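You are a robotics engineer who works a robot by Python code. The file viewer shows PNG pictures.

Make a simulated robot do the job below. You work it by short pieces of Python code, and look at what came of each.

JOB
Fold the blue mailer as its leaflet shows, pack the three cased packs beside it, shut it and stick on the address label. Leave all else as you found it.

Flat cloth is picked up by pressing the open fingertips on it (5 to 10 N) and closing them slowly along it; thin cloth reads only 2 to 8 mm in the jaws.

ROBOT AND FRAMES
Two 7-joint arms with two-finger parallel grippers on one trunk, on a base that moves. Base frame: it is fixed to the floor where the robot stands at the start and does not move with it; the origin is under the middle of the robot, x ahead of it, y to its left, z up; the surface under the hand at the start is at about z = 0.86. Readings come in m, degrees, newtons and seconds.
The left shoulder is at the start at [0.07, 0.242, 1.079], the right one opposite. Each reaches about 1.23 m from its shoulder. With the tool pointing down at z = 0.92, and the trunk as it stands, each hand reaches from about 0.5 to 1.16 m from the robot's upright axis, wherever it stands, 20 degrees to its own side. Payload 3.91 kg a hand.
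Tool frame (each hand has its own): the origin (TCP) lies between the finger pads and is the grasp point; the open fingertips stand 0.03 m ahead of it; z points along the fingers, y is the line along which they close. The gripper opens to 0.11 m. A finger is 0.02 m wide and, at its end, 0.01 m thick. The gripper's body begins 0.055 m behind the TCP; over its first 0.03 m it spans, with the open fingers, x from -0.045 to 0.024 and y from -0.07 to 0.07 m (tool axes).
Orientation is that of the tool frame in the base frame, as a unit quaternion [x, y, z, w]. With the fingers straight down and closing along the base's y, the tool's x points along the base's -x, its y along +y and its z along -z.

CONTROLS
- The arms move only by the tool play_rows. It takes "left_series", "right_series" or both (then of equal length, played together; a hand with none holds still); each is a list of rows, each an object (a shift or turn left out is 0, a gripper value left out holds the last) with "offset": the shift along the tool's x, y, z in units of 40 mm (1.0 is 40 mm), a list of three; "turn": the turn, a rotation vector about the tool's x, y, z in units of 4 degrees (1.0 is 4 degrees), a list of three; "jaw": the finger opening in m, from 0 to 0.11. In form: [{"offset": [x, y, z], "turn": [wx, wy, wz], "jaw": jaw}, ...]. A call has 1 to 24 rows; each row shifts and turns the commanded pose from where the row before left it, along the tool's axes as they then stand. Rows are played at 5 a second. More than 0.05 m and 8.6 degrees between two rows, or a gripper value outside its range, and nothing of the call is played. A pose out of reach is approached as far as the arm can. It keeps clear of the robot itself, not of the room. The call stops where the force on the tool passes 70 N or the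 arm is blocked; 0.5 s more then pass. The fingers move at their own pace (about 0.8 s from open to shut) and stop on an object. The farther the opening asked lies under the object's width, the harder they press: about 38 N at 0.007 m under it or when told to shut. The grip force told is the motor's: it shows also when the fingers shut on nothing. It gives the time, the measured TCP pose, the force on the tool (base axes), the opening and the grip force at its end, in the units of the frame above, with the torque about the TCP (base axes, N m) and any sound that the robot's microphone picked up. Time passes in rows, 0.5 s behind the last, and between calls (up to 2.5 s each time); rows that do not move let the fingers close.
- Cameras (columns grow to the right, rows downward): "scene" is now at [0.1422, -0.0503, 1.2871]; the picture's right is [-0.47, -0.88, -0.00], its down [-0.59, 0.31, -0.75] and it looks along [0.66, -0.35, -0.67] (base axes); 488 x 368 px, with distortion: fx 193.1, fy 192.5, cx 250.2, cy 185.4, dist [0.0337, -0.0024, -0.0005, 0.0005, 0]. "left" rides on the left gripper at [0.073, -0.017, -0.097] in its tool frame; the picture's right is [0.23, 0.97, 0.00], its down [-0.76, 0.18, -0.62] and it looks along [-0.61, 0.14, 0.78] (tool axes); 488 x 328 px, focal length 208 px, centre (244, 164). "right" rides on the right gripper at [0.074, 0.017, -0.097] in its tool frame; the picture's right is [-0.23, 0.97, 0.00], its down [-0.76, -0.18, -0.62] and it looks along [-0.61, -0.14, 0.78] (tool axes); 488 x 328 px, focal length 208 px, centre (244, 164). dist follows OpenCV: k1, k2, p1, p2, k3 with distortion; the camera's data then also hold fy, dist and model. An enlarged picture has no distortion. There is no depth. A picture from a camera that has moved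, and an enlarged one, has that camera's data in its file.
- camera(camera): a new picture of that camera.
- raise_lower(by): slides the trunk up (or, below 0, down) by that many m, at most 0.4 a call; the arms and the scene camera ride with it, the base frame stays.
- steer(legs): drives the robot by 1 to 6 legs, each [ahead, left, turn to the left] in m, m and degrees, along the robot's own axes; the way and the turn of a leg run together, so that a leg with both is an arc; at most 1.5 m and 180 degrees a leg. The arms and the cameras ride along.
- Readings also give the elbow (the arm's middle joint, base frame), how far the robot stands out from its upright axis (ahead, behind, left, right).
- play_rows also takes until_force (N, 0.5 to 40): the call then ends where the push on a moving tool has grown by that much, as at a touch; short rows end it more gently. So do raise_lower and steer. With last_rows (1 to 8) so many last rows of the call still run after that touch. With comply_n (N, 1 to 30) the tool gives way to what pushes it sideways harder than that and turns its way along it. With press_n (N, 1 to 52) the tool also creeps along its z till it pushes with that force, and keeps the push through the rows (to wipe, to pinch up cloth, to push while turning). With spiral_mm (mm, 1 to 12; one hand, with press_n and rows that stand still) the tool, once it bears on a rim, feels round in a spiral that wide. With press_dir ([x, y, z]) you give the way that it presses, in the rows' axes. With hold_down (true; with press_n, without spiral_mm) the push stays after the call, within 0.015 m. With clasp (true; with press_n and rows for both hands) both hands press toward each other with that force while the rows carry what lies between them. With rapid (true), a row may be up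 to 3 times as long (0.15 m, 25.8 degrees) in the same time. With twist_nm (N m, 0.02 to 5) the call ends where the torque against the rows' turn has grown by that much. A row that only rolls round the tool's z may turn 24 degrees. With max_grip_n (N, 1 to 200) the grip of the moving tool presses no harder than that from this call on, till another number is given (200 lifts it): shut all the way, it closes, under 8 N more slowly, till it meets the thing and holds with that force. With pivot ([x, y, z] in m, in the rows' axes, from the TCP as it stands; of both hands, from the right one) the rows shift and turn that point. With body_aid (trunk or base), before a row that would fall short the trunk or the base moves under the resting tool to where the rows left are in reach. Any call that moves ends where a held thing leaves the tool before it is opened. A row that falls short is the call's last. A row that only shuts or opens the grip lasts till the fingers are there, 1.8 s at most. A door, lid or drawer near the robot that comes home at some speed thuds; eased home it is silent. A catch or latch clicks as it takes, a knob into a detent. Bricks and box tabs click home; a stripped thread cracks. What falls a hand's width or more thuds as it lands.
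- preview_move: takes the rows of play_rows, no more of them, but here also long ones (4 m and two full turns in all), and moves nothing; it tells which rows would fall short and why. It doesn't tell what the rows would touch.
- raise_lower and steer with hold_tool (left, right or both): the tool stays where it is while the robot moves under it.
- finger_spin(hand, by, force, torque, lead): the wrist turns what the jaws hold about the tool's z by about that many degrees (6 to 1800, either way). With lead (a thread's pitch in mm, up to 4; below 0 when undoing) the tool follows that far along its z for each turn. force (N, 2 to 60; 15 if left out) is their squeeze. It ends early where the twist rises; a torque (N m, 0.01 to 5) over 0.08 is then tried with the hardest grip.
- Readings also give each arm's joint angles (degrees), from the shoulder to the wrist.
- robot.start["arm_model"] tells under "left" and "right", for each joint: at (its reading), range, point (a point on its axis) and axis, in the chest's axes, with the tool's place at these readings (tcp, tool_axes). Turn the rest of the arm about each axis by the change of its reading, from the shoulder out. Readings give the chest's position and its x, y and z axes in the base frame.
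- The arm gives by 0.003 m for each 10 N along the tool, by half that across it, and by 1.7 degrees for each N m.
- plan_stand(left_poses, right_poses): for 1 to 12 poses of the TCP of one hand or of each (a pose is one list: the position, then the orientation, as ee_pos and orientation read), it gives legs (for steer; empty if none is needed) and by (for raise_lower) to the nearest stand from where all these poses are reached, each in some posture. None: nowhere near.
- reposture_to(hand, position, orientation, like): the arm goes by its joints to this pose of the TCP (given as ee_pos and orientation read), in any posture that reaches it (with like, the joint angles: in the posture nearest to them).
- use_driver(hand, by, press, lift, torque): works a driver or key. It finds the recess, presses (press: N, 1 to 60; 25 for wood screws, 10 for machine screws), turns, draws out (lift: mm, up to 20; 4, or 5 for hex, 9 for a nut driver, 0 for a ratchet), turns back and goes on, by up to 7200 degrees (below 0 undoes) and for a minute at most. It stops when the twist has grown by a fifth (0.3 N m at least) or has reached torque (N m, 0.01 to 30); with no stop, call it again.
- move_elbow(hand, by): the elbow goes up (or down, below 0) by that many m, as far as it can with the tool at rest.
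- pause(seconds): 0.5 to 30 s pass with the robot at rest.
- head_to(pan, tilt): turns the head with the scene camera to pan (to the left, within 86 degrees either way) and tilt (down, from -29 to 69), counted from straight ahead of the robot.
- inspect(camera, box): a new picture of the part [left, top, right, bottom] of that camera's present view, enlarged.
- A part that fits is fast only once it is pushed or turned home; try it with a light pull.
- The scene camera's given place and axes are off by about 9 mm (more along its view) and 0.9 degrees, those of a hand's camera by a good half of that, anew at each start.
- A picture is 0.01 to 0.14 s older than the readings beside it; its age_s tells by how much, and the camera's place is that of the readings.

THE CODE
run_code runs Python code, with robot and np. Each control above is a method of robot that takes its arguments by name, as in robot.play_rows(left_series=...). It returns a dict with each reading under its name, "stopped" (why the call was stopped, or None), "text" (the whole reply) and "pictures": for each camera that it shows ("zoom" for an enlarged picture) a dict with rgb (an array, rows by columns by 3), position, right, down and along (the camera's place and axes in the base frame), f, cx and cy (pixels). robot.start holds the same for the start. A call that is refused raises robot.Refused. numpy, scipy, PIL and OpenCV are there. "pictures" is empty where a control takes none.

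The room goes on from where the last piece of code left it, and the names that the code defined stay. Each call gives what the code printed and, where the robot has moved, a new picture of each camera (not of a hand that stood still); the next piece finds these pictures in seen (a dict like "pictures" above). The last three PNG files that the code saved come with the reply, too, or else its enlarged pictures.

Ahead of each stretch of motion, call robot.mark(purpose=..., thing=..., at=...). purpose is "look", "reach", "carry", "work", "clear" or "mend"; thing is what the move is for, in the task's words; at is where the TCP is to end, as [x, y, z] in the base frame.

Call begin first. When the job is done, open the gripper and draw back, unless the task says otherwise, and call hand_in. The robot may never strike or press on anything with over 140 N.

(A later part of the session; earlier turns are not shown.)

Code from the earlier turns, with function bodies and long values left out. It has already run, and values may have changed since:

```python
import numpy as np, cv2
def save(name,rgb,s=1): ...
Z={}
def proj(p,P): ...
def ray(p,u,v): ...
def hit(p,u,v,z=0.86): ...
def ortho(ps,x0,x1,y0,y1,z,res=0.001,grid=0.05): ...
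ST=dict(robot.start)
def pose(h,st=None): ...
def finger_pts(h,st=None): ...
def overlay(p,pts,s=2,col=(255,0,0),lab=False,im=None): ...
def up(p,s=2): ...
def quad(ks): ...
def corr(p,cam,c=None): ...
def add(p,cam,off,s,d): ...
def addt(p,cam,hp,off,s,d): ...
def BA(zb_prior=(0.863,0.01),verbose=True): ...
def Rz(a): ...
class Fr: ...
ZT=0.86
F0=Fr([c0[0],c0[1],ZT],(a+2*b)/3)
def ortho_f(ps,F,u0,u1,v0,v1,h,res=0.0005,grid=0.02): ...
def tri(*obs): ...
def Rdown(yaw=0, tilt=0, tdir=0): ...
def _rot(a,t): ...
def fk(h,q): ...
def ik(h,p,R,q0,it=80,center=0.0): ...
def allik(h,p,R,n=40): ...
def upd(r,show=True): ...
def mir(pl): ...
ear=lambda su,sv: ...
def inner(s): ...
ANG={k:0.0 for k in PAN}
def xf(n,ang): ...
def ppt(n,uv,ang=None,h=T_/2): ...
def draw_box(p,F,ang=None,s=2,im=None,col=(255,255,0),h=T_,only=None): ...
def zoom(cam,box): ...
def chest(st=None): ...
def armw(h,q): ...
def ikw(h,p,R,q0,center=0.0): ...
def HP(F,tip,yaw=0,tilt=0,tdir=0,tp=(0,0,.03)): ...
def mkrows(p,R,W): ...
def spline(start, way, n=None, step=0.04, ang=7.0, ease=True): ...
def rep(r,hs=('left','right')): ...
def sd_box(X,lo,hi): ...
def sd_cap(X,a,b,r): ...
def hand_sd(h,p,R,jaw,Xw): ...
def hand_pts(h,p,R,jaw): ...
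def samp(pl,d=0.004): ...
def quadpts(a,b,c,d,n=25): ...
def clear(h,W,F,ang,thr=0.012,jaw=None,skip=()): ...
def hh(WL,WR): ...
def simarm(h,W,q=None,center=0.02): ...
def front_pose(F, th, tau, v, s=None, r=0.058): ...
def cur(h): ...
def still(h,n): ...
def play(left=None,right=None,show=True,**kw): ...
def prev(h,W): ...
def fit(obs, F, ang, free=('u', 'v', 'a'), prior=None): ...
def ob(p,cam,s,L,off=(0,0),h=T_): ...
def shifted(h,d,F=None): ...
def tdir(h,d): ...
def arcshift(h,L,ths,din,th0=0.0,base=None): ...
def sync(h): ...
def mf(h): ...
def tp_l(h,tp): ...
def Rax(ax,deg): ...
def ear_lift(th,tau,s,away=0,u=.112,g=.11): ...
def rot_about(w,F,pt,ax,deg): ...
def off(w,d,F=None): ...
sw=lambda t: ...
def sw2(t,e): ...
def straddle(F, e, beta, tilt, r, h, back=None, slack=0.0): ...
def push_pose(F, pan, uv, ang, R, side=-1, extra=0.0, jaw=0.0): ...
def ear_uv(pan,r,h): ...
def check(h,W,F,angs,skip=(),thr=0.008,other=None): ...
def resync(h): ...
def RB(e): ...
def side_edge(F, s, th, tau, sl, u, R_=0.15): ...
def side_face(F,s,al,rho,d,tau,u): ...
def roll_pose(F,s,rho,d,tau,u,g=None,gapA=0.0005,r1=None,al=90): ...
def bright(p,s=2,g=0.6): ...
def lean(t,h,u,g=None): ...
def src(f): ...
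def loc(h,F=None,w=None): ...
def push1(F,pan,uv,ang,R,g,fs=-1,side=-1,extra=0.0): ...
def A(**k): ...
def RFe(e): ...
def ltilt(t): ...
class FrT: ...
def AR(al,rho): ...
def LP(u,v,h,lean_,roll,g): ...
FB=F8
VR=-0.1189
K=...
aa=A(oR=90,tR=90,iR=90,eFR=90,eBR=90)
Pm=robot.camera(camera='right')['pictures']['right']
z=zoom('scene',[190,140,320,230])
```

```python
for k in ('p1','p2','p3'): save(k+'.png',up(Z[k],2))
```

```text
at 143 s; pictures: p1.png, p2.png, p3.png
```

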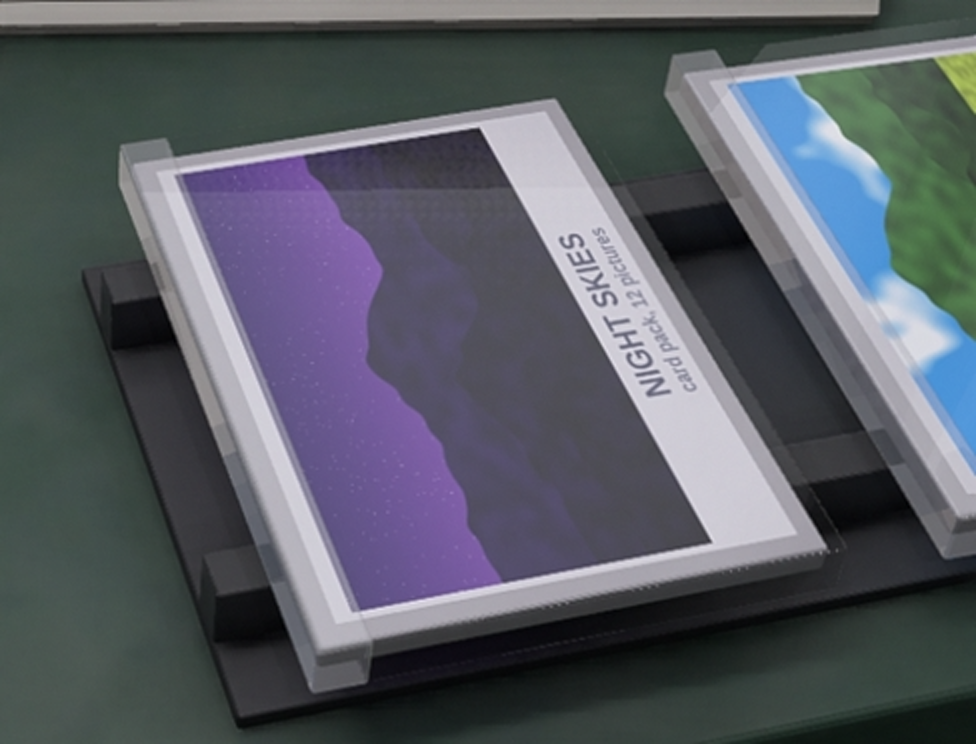

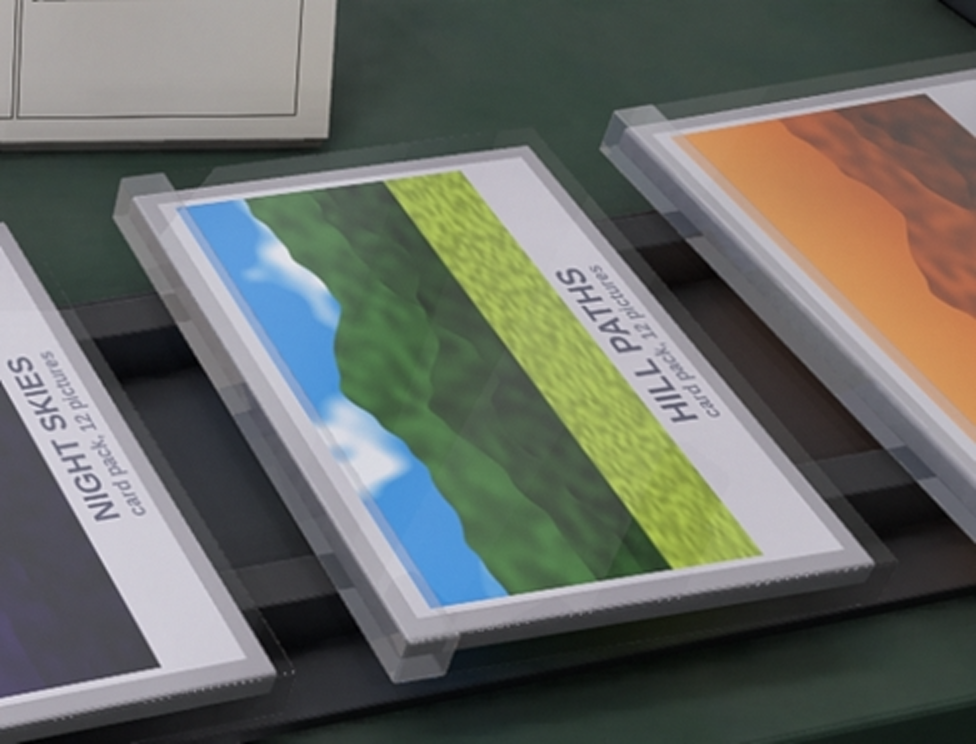

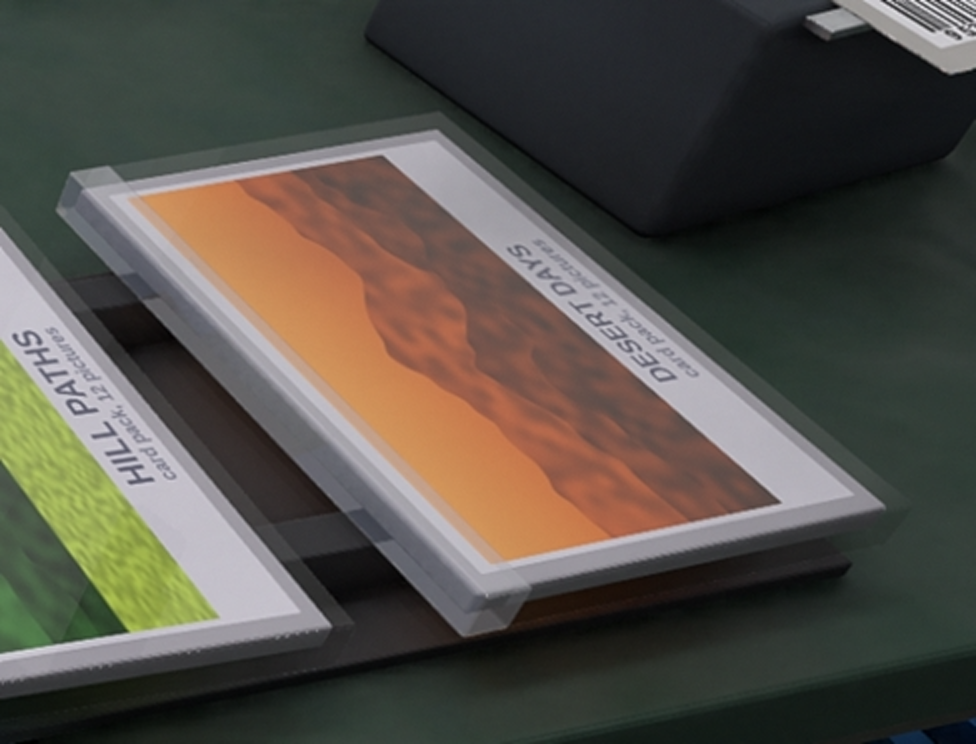

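```python
def T2(*obs):
    r=tri(*[(corr(Z[k],cam),x/2,y/2) for k,cam,(x,y) in obs])
    return r
print(T2(('k1','scene',(219,206)),('p1','scene',(176,176))))
def TT(*obs):
    r=T2(*obs); X=r[0] if isinstance(r,tuple) else r
    res=[np.round(np.array(proj(corr(Z[k],cam),X)).ravel()[:2]*2-np.array(px),1) for k,cam,px in obs]
    return X,res
C={1:[((219,206),(176,176)),((456,211),(481,128)),((637,545),(712,542)),((366,539),(352,611))],
   2:[((181,211),(177,208)),((427,222),(461,171)),((646,560),(762,553)),((376,547),(432,607))],
   3:[((207,224),(124,197)),((441,227),(386,156)),((743,567),(781,503)),((478,566),(492,564))]}
PC={}
for i in C:
    PC[i]=[]
    for a,b in C[i]:
        X,res=TT((f'k{i}','scene',a),(f'p{i}','scene',b)); PC[i].append(X); print(i,np.round(F0.l(X)*1000,1),res)
print('case 3')
CC=[]
for a,b in (((158,194),(72,172)),((131,219),(56,209)),((435,614),(463,636)),((858,593),(910,502)),((500,198),(440,111)),((836,589),(885,508)),((497,212),(436,130))):
    X,res=TT(('k3','scene',a),('p3','scene',b)); CC.append(X); print(np.round(F0.l(X)*1000,1),res)
print('with hand cam')
for a,b,c in (((441,227),(386,156),(189,265)),((497,212),(436,130),(112,292)),((158,194),(72,172),(500,311))):
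    X,res=TT(('k3','scene',a),('p3','scene',b),('rE','right',c)); print(np.round(F0.l(X)*1000,1),res)
X,res=TT(('k1','scene',(178,176)),('p1','scene',(120,146)),('rF','right',(744,357))); print(np.round(F0.l(X)*1000,1),res)
X,res=TT(('k1','scene',(116,259)),('p1','scene',(82,269))); print('rack',np.round(F0.l(X)*1000,1),res)
X,res=TT(('k1','scene',(250,594)),('p1','scene',(240,720))); print('rack',np.round(F0.l(X)*1000,1),res)
X,res=TT(('k1','scene',(243,480)),('p1','scene',(203,556))); print('rail',np.round(F0.l(X)*1000,1),res)
X,res=TT(('k1','scene',(154,265)),('p1','scene',(103,272))); print('rail',np.round(F0.l(X)*1000,1),res)
X,res=TT(('k3','scene',(787,627)),('p3','scene',(851,566))); print('rack',np.round(F0.l(X)*1000,1),res)
```

```text
(array([ 0.51897286, -0.28949687,  0.88952234]), [0.0002, 0.0002])
1 [ -40.4 -396.3   29.5] [array([ 0.2, -0.7]), array([-0. ,  0.9])]
1 [ -41.  -476.4   28.6] [array([ 0.2, -0.8]), array([-0. ,  1.1])]
1 [-178.7 -473.7   28.3] [array([-0.1, -0.6]), array([0.2, 0.8])]
1 [-175.6 -394.6   26.4] [array([-0.1, -0.7]), array([0.3, 1. ])]
2 [ -38.9 -546.    27. ] [array([ 0.4, -1. ]), array([-0.1,  1.3])]
2 [ -46.3 -623.1   29.9] [array([ 0.3, -0.5]), array([-0.1,  0.7])]
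2 [-178.7 -622.    23. ] [array([-0.2, -0.8]), array([0.4, 1. ])]
2 [-178.2 -538.    28.2] [array([-0.1, -0.9]), array([0.4, 1.1])]
3 [ -54.4 -676.5   37.5] [array([ 0.4, -0.7]), array([-0.2,  0.9])]
3 [ -38.6 -776.6   20.6] [array([ 1.3, -1.4]), array([-0.9,  1.8])]
3 [-171.8 -788.1   11.3] [array([0.3, 0.6]), array([-0.6, -0.7])]
3 [-180.6 -691.9   23.8] [array([-0.1, -0.2]), array([0.1, 0.3])]
case 3
[ -33.7 -677.2   30.3] [array([ 0.6, -0.8]), array([-0.3,  1.1])]
[ -31.7 -678.6   16. ] [array([ 0.4, -0.6]), array([-0.2,  0.8])]
[-188.4 -684.5   10. ] [array([0.1, 0.2]), array([-0.1, -0.2])]
[-147.5 -883.1  -35.7] [array([-0.4, -0.4]), array([0.5, 0.4])]
[ -29.2 -799.5   25.2] [array([ 1.9, -1.6]), array([-1.4,  2.3])]
[-172.7 -824.6    1.4] [array([0.7, 0.7]), array([-0.9, -0.7])]
[ -39.1 -789.2   28.1] [array([ 0.4, -0.4]), array([-0.3,  0.6])]
with hand cam
[ -48.3 -763.7   30.3] [array([ 3.4, -0.3]), array([-3.4,  1.2]), array([-0.1,  0.1])]
[ -41.2 -786.5   30. ] [array([1.3, 0.1]), array([-0.2,  0.6]), array([0.6, 1. ])]
[ -37.4 -673.1   33.8] [array([ 1.6, -0.5]), array([-1.8,  0.8]), array([-0.3, -0.1])]
[ -30.1 -384.2   33.7] [array([-0. , -1.5]), array([-2. , -0.4]), array([-1.6, -2.5])]
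rack [ -37.8 -373.3    0.6] [array([ 0.2, -1.3]), array([0.1, 1.8])]
rack [-175.7 -371.8   -2.8] [array([0. , 0.1]), array([-0. , -0.2])]
rail [-146.9 -371.5   17.4] [array([-0. , -0.2]), array([0.1, 0.3])]
rail [ -56.9 -373.4   17.9] [array([ 0. , -0.2]), array([0. , 0.3])]
rack [-178.4 -816.2  -11.1] [array([1.6, 1.4]), array([-2. , -1.3])]
at 143 s; pictures: none, as the robot has not moved
```

```python
from scipy.optimize import least_squares
# pack frame: a along long side (away), b to the left; params: L,W,h0,h1,hc, pic a half, pic b left, pic b right
OB=[]
for i in C:
    for nm,(a,b) in zip(('pFL','pFR','pNR','pNL'),C[i]):
        OB+=[(i,nm,f'k{i}','scene',a),(i,nm,f'p{i}','scene',b)]
OB+=[(3,'tFL','k3','scene',(158,194)),(3,'tFL','p3','scene',(72,172)),(3,'bFL','k3','scene',(131,219)),(3,'bFL','p3','scene',(56,209)),(3,'bNL','k3','scene',(435,614)),(3,'bNL','p3','scene',(463,636)),
     (3,'tNR','k3','scene',(860,593)),(3,'tNR','p3','scene',(910,502)),(3,'tFR','k3','scene',(503,198)),(3,'tFR','p3','scene',(441,111)),(3,'pFR','rE','right',(189,265)),(3,'tFL','rE','right',(500,311)),
     (1,'tFL','k1','scene',(178,176)),(1,'tFL','p1','scene',(120,146)),(1,'tFL','rF','right',(744,357)),(1,'bFL','k1','scene',(163,201)),(1,'bFL','p1','scene',(119,187)),(1,'bNL','k1','scene',(329,587)),(1,'bNL','p1','scene',(311,692)),(1,'tNR','k1','scene',(742,569)),(1,'tNR','p1','scene',(846,549)),
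     (2,'tFL','k2','scene',(139,180)),(2,'tFL','p2','scene',(120,178)),(2,'bFL','k2','scene',(120,207)),(2,'bFL','p2','scene',(113,217)),(2,'bNL','k2','scene',(331,595)),(2,'bNL','p2','scene',(393,683)),(2,'tNR','k2','scene',(760,586)),(2,'tNR','p2','scene',(897,560)),(2,'tFR','p2','scene',(531,128)),(2,'tFL','rF','right',(225,349))]
PCAM={k:corr(Z[k],cam) for _,_,k,cam,_ in OB}
def pk_pt(x,i,nm):
    L,W,h0,h1,hc,pa,pl,pr=x[:8]; u,v,yw=x[8+3*(i-1):11+3*(i-1)]
    sa=1 if nm[1]=='F' else -1
    if nm[0]=='p': q=(sa*pa,pl if nm[2]=='L' else pr,hc)
    else: q=(sa*L/2,W/2 if nm[2]=='L' else -W/2,h1 if nm[0]=='t' else h0)
    c,s=np.cos(yw),np.sin(yw)
    return F0.w((u+c*q[0]-s*q[1],v+s*q[0]+c*q[1],q[2]))
def res(x):
    r=[]
    for i,nm,k,cam,px in OB:
        X=pk_pt(x,i,nm); p=PCAM[k]; d=np.linalg.norm(X-p['position'])
        r+=list((np.array(proj(p,X)).ravel()[:2]-np.array(px)/2)*d/p['f']*1000)
    return np.array(r)
x0=np.array([.157,.115,.018,.033,.03,.068,.045,-.035,-.108,-.44,0,-.108,-.59,0,-.108,-.73,0])
s_=least_squares(res,x0,loss='soft_l1'); xk=s_.x
print('L W h0 h1 hc',np.round(xk[:8]*1000,1)); 
for i in (1,2,3): print(i,np.round(xk[8+3*(i-1):10+3*(i-1)]*1000,1),round(np.degrees(xk[10+3*(i-1)]),1))
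rr=res(xk).reshape(-1,2); print(np.sqrt((rr**2).mean())); print([(o[0],o[1],o[2],np.round(e,1).tolist()) for o,e in zip(OB,rr) if abs(e).max()>1.2])
```

```text
L W h0 h1 hc [158.4 115.1  20.5  33.5  30.1  68.7  45.7 -33.3]
1 [-110.6 -440.3] -1.1
2 [-113.4 -585.5] -3.1
3 [-116.5 -730.2] -0.3
0.6421241131432279
[(1, 'pNL', 'k1', [1.6, -0.2]), (2, 'pFL', 'k2', [1.2, -0.0]), (2, 'pNR', 'k2', [1.3, -0.3]), (3, 'pFR', 'k3', [1.3, -0.3]), (3, 'pFR', 'p3', [-1.3, 0.3]), (3, 'pNR', 'k3', [1.5, 0.3]), (3, 'bNL', 'p3', [-1.3, 0.3]), (3, 'tNR', 'k3', [2.8, -0.6]), (3, 'tNR', 'p3', [0.1, 1.4]), (3, 'tFR', 'p3', [-1.3, 0.3]), (1, 'tFL', 'rF', [-0.9, -1.3])]
at 143 s; pictures: none, as the robot has not moved
```

```python
PL,PW,PT=0.1584,0.115,0.013
pk={i:(xk[8+3*(i-1)],xk[9+3*(i-1)],np.degrees(xk[10+3*(i-1)])) for i in (1,2,3)}
def H(k,cam,px,h): return np.round(F0.l(hit(corr(Z[k],cam),px[0]/2,px[1]/2,ZT+h))*1000,1)
for h in (0.018,0.0205):
    print('rail top h',h,'k1 backleft',H('k1','scene',(243,480),h),'frontleft',H('k1','scene',(254,509),h),'p1',H('p1','scene',(203,556),h),H('p1','scene',(218,596),h), 'between 1-2',H('k2','scene',(260,492),h),H('k2','scene',(275,521),h),'2-3',H('k3','scene',(320,503),h),H('k3','scene',(345,532),h))
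for h in (0.002,0.004): print('rail foot',h,H('k1','scene',(244,541),h),H('p1','scene',(214,642),h),'plate corner',H('k1','scene',(250,594),h),H('p1','scene',(240,720),h),H('k3','scene',(787,627),h))
print('plate foot',H('k1','scene',(248,600),0),H('p1','scene',(238,728),0),H('k3','scene',(784,634),0),H('p3','scene',(848,575),0))
print('bench edge',H('k1','scene',(400,683),0),H('k2','scene',(500,697),0),H('k3','scene',(600,712),0))
def Rpk(i,pitch=0): return F0.R@Rz(np.radians(pk[i][2]))@Rdown(-90,90-pitch,180) if abs(Rz(np.pi)[0,0]+1)<1e-6 else F0.R@Rz(pk[i][2])@Rdown(-90,90-pitch,180)
print(np.round(F0.R.T@Rpk(1),2))
print([ (j['range']) for j in robot.start['arm_model']['right']['joints']] if 'joints' in robot.start['arm_model']['right'] else robot.start['arm_model']['right'])
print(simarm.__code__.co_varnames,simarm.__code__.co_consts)
```

```text
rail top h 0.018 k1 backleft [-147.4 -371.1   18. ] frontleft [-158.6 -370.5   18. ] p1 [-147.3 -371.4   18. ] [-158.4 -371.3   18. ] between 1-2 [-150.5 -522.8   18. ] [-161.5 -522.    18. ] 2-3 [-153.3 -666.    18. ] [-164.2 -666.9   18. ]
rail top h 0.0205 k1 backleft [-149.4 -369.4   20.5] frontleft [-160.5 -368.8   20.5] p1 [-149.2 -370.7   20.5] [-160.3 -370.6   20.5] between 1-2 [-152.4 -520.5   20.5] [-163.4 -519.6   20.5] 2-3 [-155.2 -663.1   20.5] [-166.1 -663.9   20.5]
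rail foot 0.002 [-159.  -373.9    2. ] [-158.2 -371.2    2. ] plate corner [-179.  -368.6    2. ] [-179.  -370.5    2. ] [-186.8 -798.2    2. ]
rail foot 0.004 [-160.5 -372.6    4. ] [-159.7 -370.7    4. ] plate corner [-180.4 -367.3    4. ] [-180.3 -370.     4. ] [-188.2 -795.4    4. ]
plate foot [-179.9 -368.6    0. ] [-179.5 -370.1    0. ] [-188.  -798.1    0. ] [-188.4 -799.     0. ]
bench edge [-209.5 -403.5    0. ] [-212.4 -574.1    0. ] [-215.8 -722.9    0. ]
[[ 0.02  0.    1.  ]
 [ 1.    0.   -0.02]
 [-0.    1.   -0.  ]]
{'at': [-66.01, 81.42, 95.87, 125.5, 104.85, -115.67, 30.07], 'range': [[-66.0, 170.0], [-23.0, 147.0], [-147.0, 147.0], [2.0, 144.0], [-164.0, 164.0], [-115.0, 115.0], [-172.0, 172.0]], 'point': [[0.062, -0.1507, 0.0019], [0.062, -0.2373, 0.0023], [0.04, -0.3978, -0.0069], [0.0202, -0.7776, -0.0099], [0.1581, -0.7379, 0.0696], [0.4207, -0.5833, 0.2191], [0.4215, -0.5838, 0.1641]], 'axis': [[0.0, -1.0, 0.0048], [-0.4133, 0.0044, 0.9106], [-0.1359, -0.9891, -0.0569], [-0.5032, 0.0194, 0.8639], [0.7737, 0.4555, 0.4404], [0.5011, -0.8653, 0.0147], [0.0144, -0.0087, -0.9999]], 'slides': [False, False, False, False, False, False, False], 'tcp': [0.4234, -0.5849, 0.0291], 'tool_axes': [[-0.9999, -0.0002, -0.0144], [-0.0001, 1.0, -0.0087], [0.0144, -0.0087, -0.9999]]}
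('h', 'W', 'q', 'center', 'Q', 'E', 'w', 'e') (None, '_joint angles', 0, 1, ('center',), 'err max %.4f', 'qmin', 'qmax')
at 143 s; pictures: none, as the robot has not moved
```

```python
OV=0.024
def pk_frame(i):
    u,v,yw=pk[i]; Rw=F0.R@Rz(np.radians(yw)) if abs(Rz(np.pi)[0,0]+1)<1e-6 else F0.R@Rz(yw)
    return F0.w((u,v,0)),Rw
def pk_pose(i,d,h,pitch=3,g=0.028):
    c,Rw=pk_frame(i); R=Rpk(i,pitch); tip=c+Rw@np.array([-PL/2+d,0,h]); return (tip-R[:,2]*0.03,R,g)
def pack_pts(w,ov=OV,n=9):
    p,R=w[:2]; z0=0.03-ov
    X=np.array([[x,y,z] for x in np.linspace(-PW/2,PW/2,n) for y in (-PT/2,PT/2) for z in np.linspace(z0,z0+PL,2*n)])
    return p+X@R.T
def box_gap(X,F=None):
    # least distance of points to the tray's walls, the lid plane and the bench
    F=F or FB; L=F.l(X); out={}
    def sd(lo,hi):
        lo=np.array(lo);hi=np.array(hi); q=np.maximum(lo-L,L-hi); return (np.linalg.norm(np.maximum(q,0),axis=1)+np.minimum(q.max(1),0)).min()
    out['R']=sd((-.082,-.124,0),(.082,-.1145,.077)); out['L']=sd((-.082,.1127,0),(.082,.123,.077)); out['F']=sd((-.084,-.12,0),(-.0775,.12,.075)); out['lid']=sd((.0775,-.175,0),(.10,.175,.30)); out['h']=L[:,2].min()
    return {k:round(v*1000) for k,v in out.items()}
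UP=0.003; VS=0.099
def Rin(al): return FB.R@Rdown(0,90-al,-90)
def hold_pose(vf,hf,be,u=UP,ov=OV):
    # pack held; its far bottom edge at (vf,hf), sloping be
    R=Rin(be); E=FB.w((u,vf,hf)); return (E-R@np.array([0,-PT/2,0.03-ov+PL]),R,0.0)
def down_pose(vf,h0,be,al,g,sl,u=UP):
    N=FB.w((u,vf-PL*np.cos(np.radians(be)),h0+PL*np.sin(np.radians(be)))); R=Rin(al)
    return (N-R@np.array([0,-g/2,0.03-sl]),R,g)
c0=cur('right')
K1=[HP(FB,(-0.010,-0.1195,0.072),0,30,180)+(0.026,),HP(FB,(-0.04,-0.16,0.108),-16,41,180)+(0.028,),HP(F0,(-0.185,-0.27,0.105),-55,64,180)+(0.028,),HP(F0,(-0.222,-0.405,0.052),-86,83,180)+(0.028,),pk_pose(1,-0.018,0.031)]
W1=[(c0[0]+np.array([0,0,0.003]),c0[1],0.026)]; W1+=spline(W1[0],K1,step=0.04,ang=7.5)
print(len(W1)); 
for w in W1: print(loc('right',F0,w)[0],clear('right',w,FB,ANG,thr=0.012))
o_=simarm('right',W1); 
G=pk_pose(1,OV,0.031)
K2=[G,(G[0]+F0.R@np.array([-0.004,0,0.03]),G[1],0.0),HP(F0,(-0.175,-0.39,0.11),-72,86,198)+(0.0,),HP(F0,(-0.15,-0.26,0.15),-35,78,235)+(0.0,),hold_pose(-0.02,0.092,26,u=-0.01),hold_pose(0.055,0.036,36),hold_pose(VS-0.011,0.004,40)]
W2=spline(W1[-1],K2,step=0.04,ang=7.5); print(len(W2))
LS=HP(FB,(0.0,0.1157,0.003),0,6,180)+(0.0137,)
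for w in W2: print(loc('right',F0,w)[0],clear('right',w,FB,ANG,thr=0.012),box_gap(pack_pts(w)),hh(LS,w),round(1000*min(v.min() for v in hand_sd('left',LS[0],LS[1],LS[2],pack_pts(w)).values())))
o_=simarm('right',W1+W2); print(np.round(o_[0] if isinstance(o_,tuple) else o_)[::3])
```

```text
18
[-60.  -51.1  16.5] {'f+:floor': 9.2, 'f+:eFR': 10.7, 'body:eFR': 5.5, 'f+:eBR': 10.7, 'f-:oR': 10.0, 'body:oR': 4.1, 'f+:tR': 6.7, 'f-:tR': 10.0, 'body:tR': 4.1, 'f+:iR': 6.7, 'body:iR': 4.1}
[-69.1 -47.6  39.7] {'f-:eFR': 10.7, 'f-:eBR': 10.7, 'f-:oR': 8.2, 'f+:tR': 8.6, 'f-:tR': 8.2, 'f+:iR': 8.6}
[-85.1 -47.1  71.3] {'f+:eFR': 10.4, 'f-:oR': 10.4, 'f+:tR': 6.4, 'f-:tR': 10.4, 'f+:iR': 6.4}
[-99.  -55.3  90.1] {'f+:oR': 10.4, 'f+:tR': 9.3, 'f+:iR': 9.3}
[-112.4  -69.9  103.9] {}
[-126.   -87.1  108.3] {}
[-139.  -112.1  108.9] {}
[-151.1 -145.9  108.8] {}
[-162.3 -184.4  108.2] {}
[-172.5 -223.5  107.1] {}
[-182.  -259.3  105.6] {}
[-191.7 -288.9  102.5] {}
[-203.7 -316.2   95.2] {}
[-215.2 -342.4   84.5] {}
[-222.9 -368.5   71.4] {}
[-223.9 -395.3   57.1] {}
[-214.8 -424.4   40.3] {}
[-207.8 -438.4   31. ] {'f+:rack': 28.7}
right err max 0.0199 qmin [ -39.   25. -110.  120.  -27.  -95.  102.] qmax [ 86.  84.  18. 144.  46. -12. 168.]
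20
[-178.1 -439.    31. ] {'f+:rack': 10.1, 'f-:rack': 17.9} {'R': 320, 'L': 557, 'F': 346, 'lid': 269, 'h': 17} 512 511
[-168.1 -439.4   46.2] {'f+:rack': 17.2, 'f-:rack': -4.6} {'R': 319, 'L': 556, 'F': 346, 'lid': 268, 'h': 33} 508 509
[-170.5 -432.1   76.9] {} {'R': 302, 'L': 539, 'F': 336, 'lid': 251, 'h': 63} 514 488
[-172.7 -412.5   95.8] {} {'R': 270, 'L': 506, 'F': 308, 'lid': 218, 'h': 81} 517 453
[-175.  -390.4  109.8] {} {'R': 236, 'L': 473, 'F': 273, 'lid': 186, 'h': 94} 516 418
[-174.8 -369.3  120.5] {} {'R': 206, 'L': 442, 'F': 238, 'lid': 159, 'h': 101} 501 386
[-171.3 -346.6  129.9] {} {'R': 177, 'L': 412, 'F': 204, 'lid': 135, 'h': 107} 478 355
[-165.6 -322.2  137.9] {} {'R': 147, 'L': 381, 'F': 171, 'lid': 117, 'h': 111} 454 323
[-158.7 -296.2  144.3] {} {'R': 118, 'L': 351, 'F': 139, 'lid': 100, 'h': 114} 428 292
[-151.9 -268.5  149. ] {} {'R': 91, 'L': 321, 'F': 107, 'lid': 75, 'h': 116} 401 262
[-144.1 -238.8  151.8] {} {'R': 64, 'L': 291, 'F': 78, 'lid': 43, 'h': 113} 371 232
[-133.4 -204.4  154.1] {} {'R': 38, 'L': 257, 'F': 52, 'lid': 14, 'h': 109} 336 198
[-121.1 -166.9  155.9] {} {'R': 29, 'L': 221, 'F': 39, 'lid': 17, 'h': 105} 297 163
[-108.2 -128.2  157.1] {} {'R': 33, 'L': 185, 'F': 32, 'lid': 21, 'h': 101} 258 128
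[-96.1 -90.2 157.3] {} {'R': 46, 'L': 151, 'F': 25, 'lid': 26, 'h': 96} 219 94
[-85.1 -54.9 155.4] {} {'R': 58, 'L': 119, 'F': 18, 'lid': 28, 'h': 88} 182 62
[-73.  -21.2 142.7] {} {'R': 62, 'L': 86, 'F': 18, 'lid': 22, 'h': 68} 145 34
[-62.9  11.7 124.3] {} {'R': 65, 'L': 57, 'F': 22, 'lid': 18, 'h': 42} 109 29
[-56.4  43.6 105.3] {} {'R': 77, 'L': 28, 'F': 23, 'lid': 17, 'h': 16} 76 11
[-54.5  57.7  95.4] {} {'R': 86, 'L': 16, 'F': 23, 'lid': 17, 'h': 4} 62 2
right err max 0.0242 qmin [ -66.   24. -110.  115.  -27.  -95.   94.] qmax [ 86. 147.  39. 144.  69.  28. 168.]
[[  86.   38. -110.  120.   46.  -77.  104.]
 [  80.   42.  -98.  130.   41.  -89.  108.]
 [  68.   51.  -90.  140.   22.  -93.  121.]
 [  50.   69.  -80.  144.    1.  -75.  134.]
 [  35.   84.  -77.  144.  -27.  -61.  168.]
 [ -39.   33.   15.  137.   -8.  -23.  128.]
 [ -31.   25.   17.  128.   12.  -14.  109.]
 [ -33.   37.   19.  132.   32.  -15.   99.]
 [ -40.   64.   16.  132.   54.   -1.   94.]
 [ -42.  100.    7.  129.   62.   21.   98.]
 [ -51.  125.   14.  126.   69.   28.  100.]
 [ -56.  141.   24.  120.   58.   25.  117.]
 [ -66.  147.   38.  115.   34.    7.  145.]]
at 143 s; pictures: none, as the robot has not moved
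```

```python
def shiftW(W,d): return [(w[0]-d,)+tuple(w[1:]) for w in W]
def lerp_path(w0,d,n=8): return [(w0[0]-d*(i+1)/n,)+tuple(w0[1:]) for i in range(n)]
def DOWN(h0,vs=VS):
    return [down_pose(vs-0.011,h0,36,41,0.030,0.023),down_pose(vs-0.008,h0,30,44,0.052,0.020),down_pose(vs-0.006,h0,23,50,0.072,0.017),down_pose(vs-0.004,h0,16,57,0.08,0.015),down_pose(vs-0.002,h0,10.5,64,0.08,0.014),down_pose(vs-0.0015,h0,6.6,68,0.08,0.013)]
WD=DOWN(0.0027)
for w in WD: print(loc('right',w=w)[0],clear('right',w,FB,ANG,thr=0.012),hh(LS,w))
for back,rt,upz in ((0,0,0.1),(0,0,0.2),(0.1,0,0),(0.1,0,0.1),(0.15,0,0.1),(0.2,0,0.0)):
    d=F0.R@np.array([-back,-rt,upz])
    print('--',back,rt,upz)
    o_=simarm('right',lerp_path(c0,d)+shiftW(W1+W2+WD,d)); Q=np.array(o_[0] if isinstance(o_,tuple) else o_)
    print(np.round(Q[[7,16,8+len(W1)-1,8+len(W1)+8,8+len(W1)+len(W2)-1,-1]]))
```

```text
[  3.  -12.9  92. ] {} 54
[  3.  -13.7  86.7] {} 46
[  3.  -14.3  74.7] {} 37
[  3.  -15.5  55.6] {} 34
[  3.  -16.7  36.5] {'f-:floor': 11.9} 39
[  3.  -17.9  23.8] {'f-:floor': 2.4} 42
-- 0 0 0.1
right err max 0.0000 qmin [ -38.   21. -147.  104.  -35.  -93.   84.] qmax [107.  81.  14. 139.  86.  15. 155.]
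[[  60.   39.  -91.  114.   32.  -82.   92.]
 [  30.   60.  -67.  138.   -4.  -78.  122.]
 [ -34.   22.   14.  120.   -0.   -2.  116.]
 [ -12.   79.  -25.  124.   42.   13.  104.]
 [ 101.   30. -138.  109.   48.    5.  125.]
 [  79.   34. -108.  104.   76.  -47.   84.]]
-- 0 0 0.2
right err max 0.0000 qmin [ -35.   18. -146.   97.  -34.  -88.   83.] qmax [ 97.  74.  12. 130.  79.  19. 137.]
[[  51.   36.  -88.  106.   24.  -77.   90.]
 [  14.   54.  -58.  130.  -13.  -69.  119.]
 [ -31.   18.   12.  108.    0.    8.  112.]
 [  -6.   71.  -36.  115.   33.   17.  107.]
 [  89.   30. -134.  102.   43.    4.  122.]
 [  75.   30. -114.   97.   74.  -39.   83.]]
-- 0.1 0 0
right err max 0.0899 qmin [ -24.   17. -147.   98.  -20.  -89.   86.] qmax [114.  82.  12. 136.  60.  24. 172.]
[[  72.   37.  -91.  108.   44.  -80.   86.]
 [  53.   59.  -73.  134.   14.  -78.  120.]
 [ -22.   28.   12.  123.    4.  -17.  117.]
 [  40.   82.  -64.  120.   38.    9.  122.]
 [ 114.   22. -147.  100.   38.   18.  148.]
 [ 110.   17. -147.   98.   11.    9.  172.]]
-- 0.1 0 0.1
right err max 0.0766 qmin [ -24.   16. -147.   92.  -19.  -86.   84.] qmax [105.  76.  10. 129.  47.  23. 172.]
[[  63.   35.  -89.  102.   37.  -76.   85.]
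 [  36.   55.  -65.  128.    3.  -72.  118.]
 [ -22.   23.   10.  113.    5.   -7.  111.]
 [  27.   76.  -59.  114.   38.   13.  115.]
 [ 103.   23. -143.   95.   36.   16.  143.]
 [ 101.   16. -147.   92.    8.    8.  172.]]
-- 0.15 0 0.1
right err max 0.0785 qmin [ -18.   14. -147.   84.  -14.  -83.   80.] qmax [104.  73.   8. 124.  48.  27. 172.]
[[  64.   33.  -88.   95.   39.  -74.   81.]
 [  39.   53.  -64.  123.    6.  -70.  115.]
 [ -16.   24.    8.  109.    6.   -8.  109.]
 [  42.   73.  -72.  109.   37.   14.  118.]
 [ 102.   21. -143.   87.   31.   21.  150.]
 [ 100.   14. -147.   84.    7.   14.  172.]]
-- 0.2 0 0.0
right err max 0.0938 qmin [ -10.   14. -147.   82.   -6.  -83.   77.] qmax [110.  75.   7. 125.  64.  33. 172.]
[[  73.   32.  -88.   93.   47.  -76.   78.]
 [  55.   54.  -70.  122.   18.  -72.  114.]
 [  -9.   28.    7.  114.    8.  -19.  111.]
 [  72.   74.  -96.  109.   40.   13.  125.]
 [ 110.   18. -146.   84.   28.   28.  160.]
 [ 106.   14. -147.   82.    8.   22.  172.]]
at 143 s; pictures: none, as the robot has not moved
```

```python
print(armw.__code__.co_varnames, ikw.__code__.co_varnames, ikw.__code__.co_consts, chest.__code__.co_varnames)
q_now=np.array(ST['right_joint angles']); o_=armw('right',q_now); print([np.round(np.array(x),3) if not isinstance(x,list) else np.round(np.array(x),3) for x in o_])
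print({k:v for k,v in ST.items() if 'elbow' in k or 'chest' in k})
for upz in (0.0,0.1,0.2):
  for cen in (0.0,):
    d=F0.R@np.array([0,0,upz]); print('--',upz,cen)
    o_=simarm('right',lerp_path(c0,d)+shiftW(W1+W2+WD,d),center=cen); Q=np.array(o_[0] if isinstance(o_,tuple) else o_)
    print(np.round(Q[[7,12,16,20,8+len(W1)-1,8+len(W1)+4,8+len(W1)+8,8+len(W1)+13,8+len(W1)+len(W2)-1,-1]]))
prev('right',W1)
```

```text
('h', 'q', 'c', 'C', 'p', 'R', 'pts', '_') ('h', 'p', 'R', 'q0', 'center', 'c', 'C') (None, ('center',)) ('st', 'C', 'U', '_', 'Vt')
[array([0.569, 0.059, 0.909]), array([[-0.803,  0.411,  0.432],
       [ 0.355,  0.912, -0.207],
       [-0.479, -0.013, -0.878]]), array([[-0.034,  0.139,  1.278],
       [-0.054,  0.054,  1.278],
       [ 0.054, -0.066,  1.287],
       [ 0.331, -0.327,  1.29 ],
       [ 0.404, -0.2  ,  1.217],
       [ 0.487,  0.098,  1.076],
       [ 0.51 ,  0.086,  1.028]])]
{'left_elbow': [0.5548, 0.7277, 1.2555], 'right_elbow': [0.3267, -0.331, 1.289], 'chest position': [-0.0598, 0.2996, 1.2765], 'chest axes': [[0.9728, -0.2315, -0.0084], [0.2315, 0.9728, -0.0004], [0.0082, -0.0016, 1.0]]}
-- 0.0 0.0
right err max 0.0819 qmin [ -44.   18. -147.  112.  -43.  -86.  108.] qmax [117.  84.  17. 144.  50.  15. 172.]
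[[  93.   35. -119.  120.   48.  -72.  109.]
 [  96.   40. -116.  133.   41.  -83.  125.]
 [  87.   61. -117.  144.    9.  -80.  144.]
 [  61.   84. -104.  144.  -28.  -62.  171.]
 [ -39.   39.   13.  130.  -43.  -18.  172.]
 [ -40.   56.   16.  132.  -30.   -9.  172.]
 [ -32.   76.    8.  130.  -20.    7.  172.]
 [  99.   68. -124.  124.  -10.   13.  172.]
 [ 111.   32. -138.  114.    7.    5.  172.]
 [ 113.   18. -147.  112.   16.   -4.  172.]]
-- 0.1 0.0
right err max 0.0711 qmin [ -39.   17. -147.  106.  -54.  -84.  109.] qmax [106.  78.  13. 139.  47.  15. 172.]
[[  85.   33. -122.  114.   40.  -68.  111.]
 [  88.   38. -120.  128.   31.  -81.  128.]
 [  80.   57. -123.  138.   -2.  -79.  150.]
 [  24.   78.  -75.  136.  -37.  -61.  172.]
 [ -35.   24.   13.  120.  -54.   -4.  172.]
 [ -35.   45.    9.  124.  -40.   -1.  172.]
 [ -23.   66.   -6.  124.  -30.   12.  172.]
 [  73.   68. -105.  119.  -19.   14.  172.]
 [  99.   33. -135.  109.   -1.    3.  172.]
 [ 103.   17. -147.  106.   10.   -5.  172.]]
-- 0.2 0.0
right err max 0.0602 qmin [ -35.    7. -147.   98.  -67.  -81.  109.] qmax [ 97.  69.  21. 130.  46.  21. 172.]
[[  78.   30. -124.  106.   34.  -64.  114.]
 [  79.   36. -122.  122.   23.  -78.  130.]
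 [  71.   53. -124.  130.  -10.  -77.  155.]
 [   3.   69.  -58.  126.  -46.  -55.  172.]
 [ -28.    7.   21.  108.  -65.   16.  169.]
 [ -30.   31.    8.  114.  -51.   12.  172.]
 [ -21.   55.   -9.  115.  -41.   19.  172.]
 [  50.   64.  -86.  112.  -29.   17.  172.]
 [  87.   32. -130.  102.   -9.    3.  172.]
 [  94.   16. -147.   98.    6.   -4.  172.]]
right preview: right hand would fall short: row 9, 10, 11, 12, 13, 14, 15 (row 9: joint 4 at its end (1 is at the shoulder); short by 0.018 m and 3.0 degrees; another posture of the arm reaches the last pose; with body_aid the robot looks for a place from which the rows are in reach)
at 143 s; pictures: scene
```

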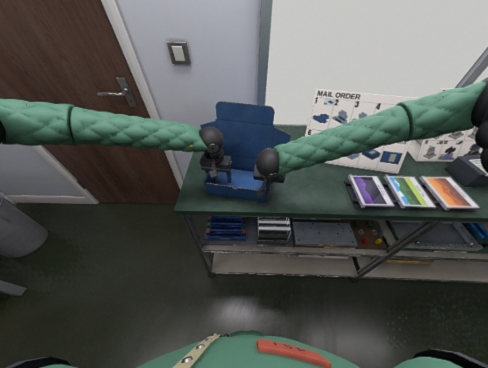

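```python
LIM=np.array(robot.start['arm_model']['right']['range'])
def family(h,w,d=np.zeros(3),n=60,seed=0):
    rng=np.random.default_rng(seed); out=[]
    lim=np.array(robot.start['arm_model'][h]['range'])
    for k in range(n):
        q0=lim[:,0]+(lim[:,1]-lim[:,0])*(0.1+0.8*rng.random(7))
        r=ikw(h,w[0]-d,w[1],q0); q=np.array(r[0] if isinstance(r,tuple) else r)
        p,R,pts=armw(h,q)
        if np.linalg.norm(p-(w[0]-d))<0.001 and np.abs(R-w[1]).max()<0.01: out.append((q,F0.l(pts[3]+d)))
    return out
import time as _t; t0=_t.time()
d=F0.R@np.array([0,0,0.15])
for nm,w in (('g1',pk_pose(1,OV,0.031)),('g3',pk_pose(3,OV,0.031)),('place',hold_pose(VS-0.011,0.004,40))):
    fam=family('right',w,d,n=40); fam.sort(key=lambda t:(t[0][5]>0,t[1][2]))
    print(nm,len(fam),_t.time()-t0)
    for q,e in fam[::2]: print('  ',np.round(q).astype(int),np.round(e,2))
```

```text
g1 33 0.7457199096679688
   [ -3 -21  52 112  73 -53   6] [-0.69 -0.04  0.05]
   [ -1 -23  54 112  73 -55   5] [-0.67 -0.03  0.06]
   [-28  21  11 112 164  -1 -50] [-0.88 -0.41  0.11]
   [ -28   21   11  112 -163   -1  -83] [-0.88 -0.41  0.11]
   [  59  -23  126  112   38 -106  -28] [-0.26 -0.02  0.29]
   [  69  -15  138  112   27 -113  -40] [-0.2  -0.09  0.35]
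   [   0   71  -56  112  -72  -58 -136] [-0.65 -0.71  0.37]
   [  71  -11  142  112   22 -115  -44] [-0.18 -0.11  0.37]
   [  46   73 -110  112  -65  -71 -130] [-0.55 -0.71  0.43]
   [  75   65 -147  112  -58  -84 -124] [-0.44 -0.68  0.48]
   [  -7  -18   46  112 -104   47 -172] [-0.72 -0.07  0.05]
   [  -7  -18   46  112 -104   48 -172] [-0.72 -0.06  0.05]
   [-28  20  12 112 -59   1 172] [-0.88 -0.4   0.1 ]
   [-28  20  12 112 -53   1 166] [-0.88 -0.4   0.11]
   [-28  21  11 112 -20   1 134] [-0.88 -0.41  0.11]
   [163 115 147 112 105  48  40] [-0.72 -0.68  0.32]
   [  48   73 -112  112  115   72   50] [-0.54 -0.71  0.43]
g3 34 2.2892746925354004
   [  3   6  61  88  84 -61   7] [-0.64 -0.29  0.04]
   [ 15   1  76  88  71 -75   4] [-0.53 -0.25  0.05]
   [ 39   0 102  88  48 -97  -9] [-0.35 -0.24  0.14]
   [-26  35  25  88 153 -22 -23] [-0.83 -0.53  0.17]
   [ -31   46   16   88 -164  -21  -57] [-0.84 -0.6   0.24]
   [-28  76 -22  88 -98 -47 -95] [-0.71 -0.73  0.43]
   [160 101 147  88 -94 -50 -96] [-0.69 -0.73  0.45]
   [  44   83 -108   88  -84  -61  -96] [-0.61 -0.74  0.49]
   [  77   79 -147   88  -78  -68  -95] [-0.56 -0.73  0.51]
   [  -2    9   55   88  -90   55 -172] [-0.68 -0.32  0.04]
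   [  -2    9   55   88  -90   55 -172] [-0.68 -0.32  0.04]
   [  -2    9   55   88  -90   55 -172] [-0.68 -0.32  0.04]
   [-22  29  31  88 -48  27 171] [-0.82 -0.49  0.13]
   [-29  40  21  88  -7  20 142] [-0.84 -0.57  0.2 ]
   [-30  44  18  88   8  20 130] [-0.84 -0.59  0.22]
   [ 77  27 147  88 164 111 123] [-0.22 -0.46  0.43]
   [160 101 147  88  86  50  84] [-0.69 -0.73  0.45]
place 23 4.076355218887329
   [ 11  -2  -8 105  47 -94  32] [-0.54 -0.18  0.05]
   [  11  -14    2  105   36 -103   22] [-0.55 -0.07  0.06]
   [  11  -22    9  105   28 -107   15] [-0.55 -0.01  0.08]
   [  72   42 -104  105   91  -21   63] [-0.27 -0.53  0.43]
   [  92   33 -132  105  161   -3    5] [-0.21 -0.47  0.56]
   [  93   32 -134  105 -164   -3  -28] [-0.2  -0.46  0.57]
   [  94   32 -134  105 -159   -3  -33] [-0.2  -0.46  0.57]
   [  11   -6   -4  105 -137   97 -151] [-0.54 -0.14  0.05]
   [  11  -11   -1  105 -141  100 -155] [-0.55 -0.1   0.05]
   [  16   15  -23  105 -121   79 -137] [-0.5  -0.33  0.07]
   [  41   39  -63  105 -103   46 -122] [-0.38 -0.51  0.25]
   [  96   29 -139  105   62    6  108] [-0.19 -0.44  0.6 ]
at 143 s; pictures: none, as the robot has not moved
```

```python
def ikq(h,w,q0,d=np.zeros(3)):
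    r=ikw(h,w[0]-d,w[1],np.array(q0,float)); q=np.array(r[0] if isinstance(r,tuple) else r); p,R,pts=armw(h,q)
    return q,np.linalg.norm(p-(w[0]-d)),F0.l(pts[3]+d),F0.l(pts[5]+d)
for upz in (0,0.1):
    d=F0.R@np.array([0,0,upz]); print('--',upz)
    for nm,w,q0s in (('g1',pk_pose(1,OV,0.031),([48,73,-112,112,115,72,50],[85,70,-140,112,115,72,50])),('g2',pk_pose(2,OV,0.031),([48,73,-112,112,115,72,50],[85,70,-140,112,115,72,50])),('g3',pk_pose(3,OV,0.031),([48,73,-112,112,115,72,50],[85,70,-140,112,115,72,50])),('place',hold_pose(VS-0.011,0.004,40),([72,42,-104,105,91,-21,63],[90,42,-115,105,91,-21,63])),('down',WD[-1],([90,42,-110,105,91,-41,63],))):
        for q0 in q0s:
            q,e,el,wr=ikq('right',w,q0,d); f=(wr-el)/np.linalg.norm(wr-el); print(nm,np.round(q).astype(int),round(e,4),np.round(el,2),'f',np.round(f,2),'z',np.round(F0.R.T@w[1][:,2],2))
```

```text
-- 0
g1 [  56   85 -109  127  121   63   41] 0.0 [-0.62 -0.74  0.37] f [ 0.46  0.61 -0.65] z [ 1.   -0.02 -0.05]
g1 [  88   83 -143  127  122   67   44] 0.0 [-0.59 -0.74  0.39] f [ 0.4   0.6  -0.69] z [ 1.   -0.02 -0.05]
g2 [  57   94 -108  118  113   55   57] 0.0 [-0.68 -0.74  0.41] f [ 0.58  0.35 -0.74] z [ 1.   -0.05 -0.05]
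g2 [  93   96 -143  118  112   51   55] 0.0001 [-0.7  -0.74  0.39] f [ 0.63  0.35 -0.69] z [ 1.   -0.05 -0.05]
g3 [  57   97 -108  103   94   48   82] 0.0 [-0.71 -0.74  0.43] f [ 0.63  0.03 -0.77] z [ 1.   -0.   -0.05]
g3 [  96  102 -139  103   89   40   81] 0.0 [-0.76 -0.74  0.38] f [ 0.73  0.02 -0.68] z [ 1.   -0.   -0.05]
place [  82   45 -101  114   93  -28   71] 0.0 [-0.27 -0.56  0.36] f [ 0.38  0.89 -0.24] z [ 0.13  0.75 -0.64]
place [  91   43 -112  114   98  -21   69] 0.0 [-0.26 -0.54  0.41] f [ 0.35  0.87 -0.35] z [ 0.13  0.75 -0.64]
down [  91   34 -113  109   85  -46   86] 0.0 [-0.21 -0.47  0.42] f [ 0.28  0.88 -0.38] z [ 0.06  0.37 -0.93]
-- 0.1
g1 [  50   77 -111  117  117   69   47] 0.0 [-0.56 -0.72  0.41] f [ 0.36  0.57 -0.74] z [ 1.   -0.02 -0.05]
g1 [  77   72 -143  117  120   78   52] 0.0 [-0.49 -0.71  0.45] f [ 0.22  0.54 -0.81] z [ 1.   -0.02 -0.05]
g2 [  51   84 -112  108  110   63   61] 0.0 [-0.61 -0.74  0.46] f [ 0.45  0.33 -0.83] z [ 1.   -0.05 -0.05]
g2 [  82   81 -146  108  112   68   64] 0.0 [-0.58 -0.73  0.48] f [ 0.38  0.33 -0.87] z [ 1.   -0.05 -0.05]
g3 [  52   88 -112   94   96   58   83] 0.0 [-0.64 -0.74  0.48] f [ 0.5   0.03 -0.87] z [ 1.   -0.   -0.05]
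g3 [  85   87 -147   94   97   60   83] 0.0 [-0.62 -0.74  0.49] f [ 0.47  0.02 -0.88] z [ 1.   -0.   -0.05]
place [  75   43 -103  109   90  -23   66] 0.0 [-0.27 -0.54  0.41] f [ 0.38  0.86 -0.34] z [ 0.13  0.75 -0.64]
place [  83   41 -114  109   96  -16   65] 0.0001 [-0.25 -0.53  0.46] f [ 0.33  0.83 -0.44] z [ 0.13  0.75 -0.64]
down [  85   32 -116  104   79  -41   86] 0.0 [-0.2  -0.45  0.46] f [ 0.27  0.85 -0.46] z [ 0.06  0.37 -0.93]
at 143 s; pictures: none, as the robot has not moved
```

```python
def qpose(h,q,g): p,R,_=armw(h,np.array(q,float)); return (p,R,g)
def az_el(R,F=None):
    z=(F or F0).R.T@R[:,2]; x=(F or F0).R.T@R[:,0]
    return int(round(np.degrees(np.arctan2(z[1],z[0])))),int(round(np.degrees(np.arcsin(-z[2])))),int(round(np.degrees(np.arcsin(x[2]))))
wa=HP(FB,(-0.005,-0.1195,0.10),0,32,-150)+(0.028,)
qa,e,_,_=ikq('right',wa,q_now); print(np.round(qa))
wb=pk_pose(1,-0.025,0.036); qb,e,_,_=ikq('right',wb,[80,84,-133,127,121,66,44]); print(np.round(qb),e)
for t in np.linspace(0,1,13):
    q=qa+(qb-qa)*t; w=qpose('right',q,0.028); print(np.round(q).astype(int),loc('right',F0,w)[0],az_el(w[1]),clear('right',w,FB,ANG,thr=0.02))
print()
wa=(G[0]+F0.R@np.array([-0.004,0,0.06]),G[1],0.0); qa,e,_,_=ikq('right',wa,qb)
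wb=hold_pose(-0.02,0.092,28,u=-0.005); qb,e,_,_=ikq('right',wb,[88,43,-108,114,96,-21,69])
for t in np.linspace(0,1,13):
    q=qa+(qb-qa)*t; w=qpose('right',q,0.0); print(np.round(q).astype(int),loc('right',F0,w)[0],az_el(w[1]),box_gap(pack_pts(w)))
```

```text
[  96.   45. -114.  128.   48.  -61.  108.]
[  78.   88. -135.  131.  118.   67.   42.] 1.6950653780258763e-05
[  96   45 -114  128   48  -61  108] [-80.8 -48.2 100. ] (20, 58, -27) {'f-:oR': 19.3, 'f-:tR': 19.3}
[  95   49 -116  129   54  -51  103] [-112.2  -52.1   69. ] (41, 61, -18) {'f+:eFR': 0.2, 'f+:oR': 1.8, 'f-:oR': 19.5, 'f+:tR': -3.6, 'f+:iR': -3.6}
[  93   52 -117  129   60  -40   97] [-141.6  -54.5   49.5] (61, 58, -11) {'f+:front': 7.0, 'f+:eFR': -3.4, 'f+:oR': -5.1, 'f+:tR': 0.3, 'f+:iR': -0.2}
[  92   56 -119  129   65  -29   92] [-165.5  -57.5   40.4] (72, 51, -5) {'f+:front': 5.0, 'f+:eFR': 5.0, 'f+:oR': 2.6, 'f+:tR': 13.7, 'f+:iR': 9.6}
[  90   59 -121  129   71  -19   86] [-181.6  -63.4   39.6] (76, 42, -1) {'f+:front': 18.0, 'f+:eFR': 18.0, 'f+:oR': 17.7}
[  89   63 -123  129   77   -8   81] [-189.   -75.3   44.3] (75, 33, 2) {}
[  87   67 -125  130   83    3   75] [-188.5  -95.7   51.2] (70, 25, 4) {}
[  85   70 -126  130   89   13   70] [-182.4 -126.7   57.5] (62, 17, 5) {}
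[  84   74 -128  130   94   24   64] [-174.5 -169.6   60.9] (52, 11, 6) {}
[  82   77 -130  130  100   35   59] [-169.3 -224.2   60. ] (41, 7, 6) {}
[  81   81 -132  130  106   45   53] [-171.6 -289.3   54.8] (28, 4, 6) {}
[  79   85 -134  131  112   56   48] [-185.7 -361.9   46.1] (14, 3, 4) {'f+:rack': 24.7, 'f-:rack': 5.7}
[  78   88 -135  131  118   67   42] [-214.8 -438.2   36. ] (-1, 3, 0) {}

[  83   91 -131  133  125   59   37] [-169.8 -439.2   91. ] (-1, 3, 0) {'R': 319, 'L': 556, 'F': 346, 'lid': 268, 'h': 77}
[  83   88 -128  131  125   52   37] [-143.7 -403.7   93.3] (6, 5, 0) {'R': 266, 'L': 502, 'F': 309, 'lid': 213, 'h': 76}
[  82   86 -125  130  125   45   38] [-121.9 -367.4   96.3] (14, 6, 0) {'R': 213, 'L': 449, 'F': 272, 'lid': 160, 'h': 75}
[  82   83 -122  129  125   38   38] [-104.  -330.7   99.9] (21, 8, -1) {'R': 163, 'L': 398, 'F': 235, 'lid': 110, 'h': 74}
[  82   81 -119  128  124   31   38] [ -90.2 -294.4  104.2] (28, 10, -1) {'R': 114, 'L': 350, 'F': 200, 'lid': 62, 'h': 74}
[  81   79 -116  127  124   24   38] [ -80.  -258.8  109. ] (35, 12, -1) {'R': 70, 'L': 306, 'F': 167, 'lid': 18, 'h': 74}
[  81   76 -113  126  124   17   38] [ -73.1 -224.6  114.4] (41, 14, -1) {'R': 31, 'L': 266, 'F': 137, 'lid': -4, 'h': 75}
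[  81   74 -110  125  124    9   38] [ -69.4 -192.   120.5] (48, 16, -1) {'R': -1, 'L': 231, 'F': 110, 'lid': -10, 'h': 76}
[  80   72 -107  124  124    2   38] [ -68.4 -161.4  127.2] (55, 18, -1) {'R': 2, 'L': 201, 'F': 87, 'lid': -11, 'h': 78}
[  80   69 -104  123  123   -5   38] [ -69.7 -133.2  134.6] (61, 21, -1) {'R': 12, 'L': 175, 'F': 70, 'lid': -11, 'h': 80}
[  79   67 -101  122  123  -12   38] [ -72.9 -107.4  142.7] (68, 23, -1) {'R': 26, 'L': 155, 'F': 58, 'lid': -11, 'h': 83}
[ 79  64 -98 121 123 -19  38] [-77.6 -84.3 151.4] (74, 25, 0) {'R': 41, 'L': 140, 'F': 39, 'lid': 3, 'h': 87}
[ 79  62 -95 120 123 -26  39] [-83.6 -64.  160.9] (80, 28, 0) {'R': 58, 'L': 129, 'F': 23, 'lid': 25, 'h': 92}
at 143 s; pictures: none, as the robot has not moved
```

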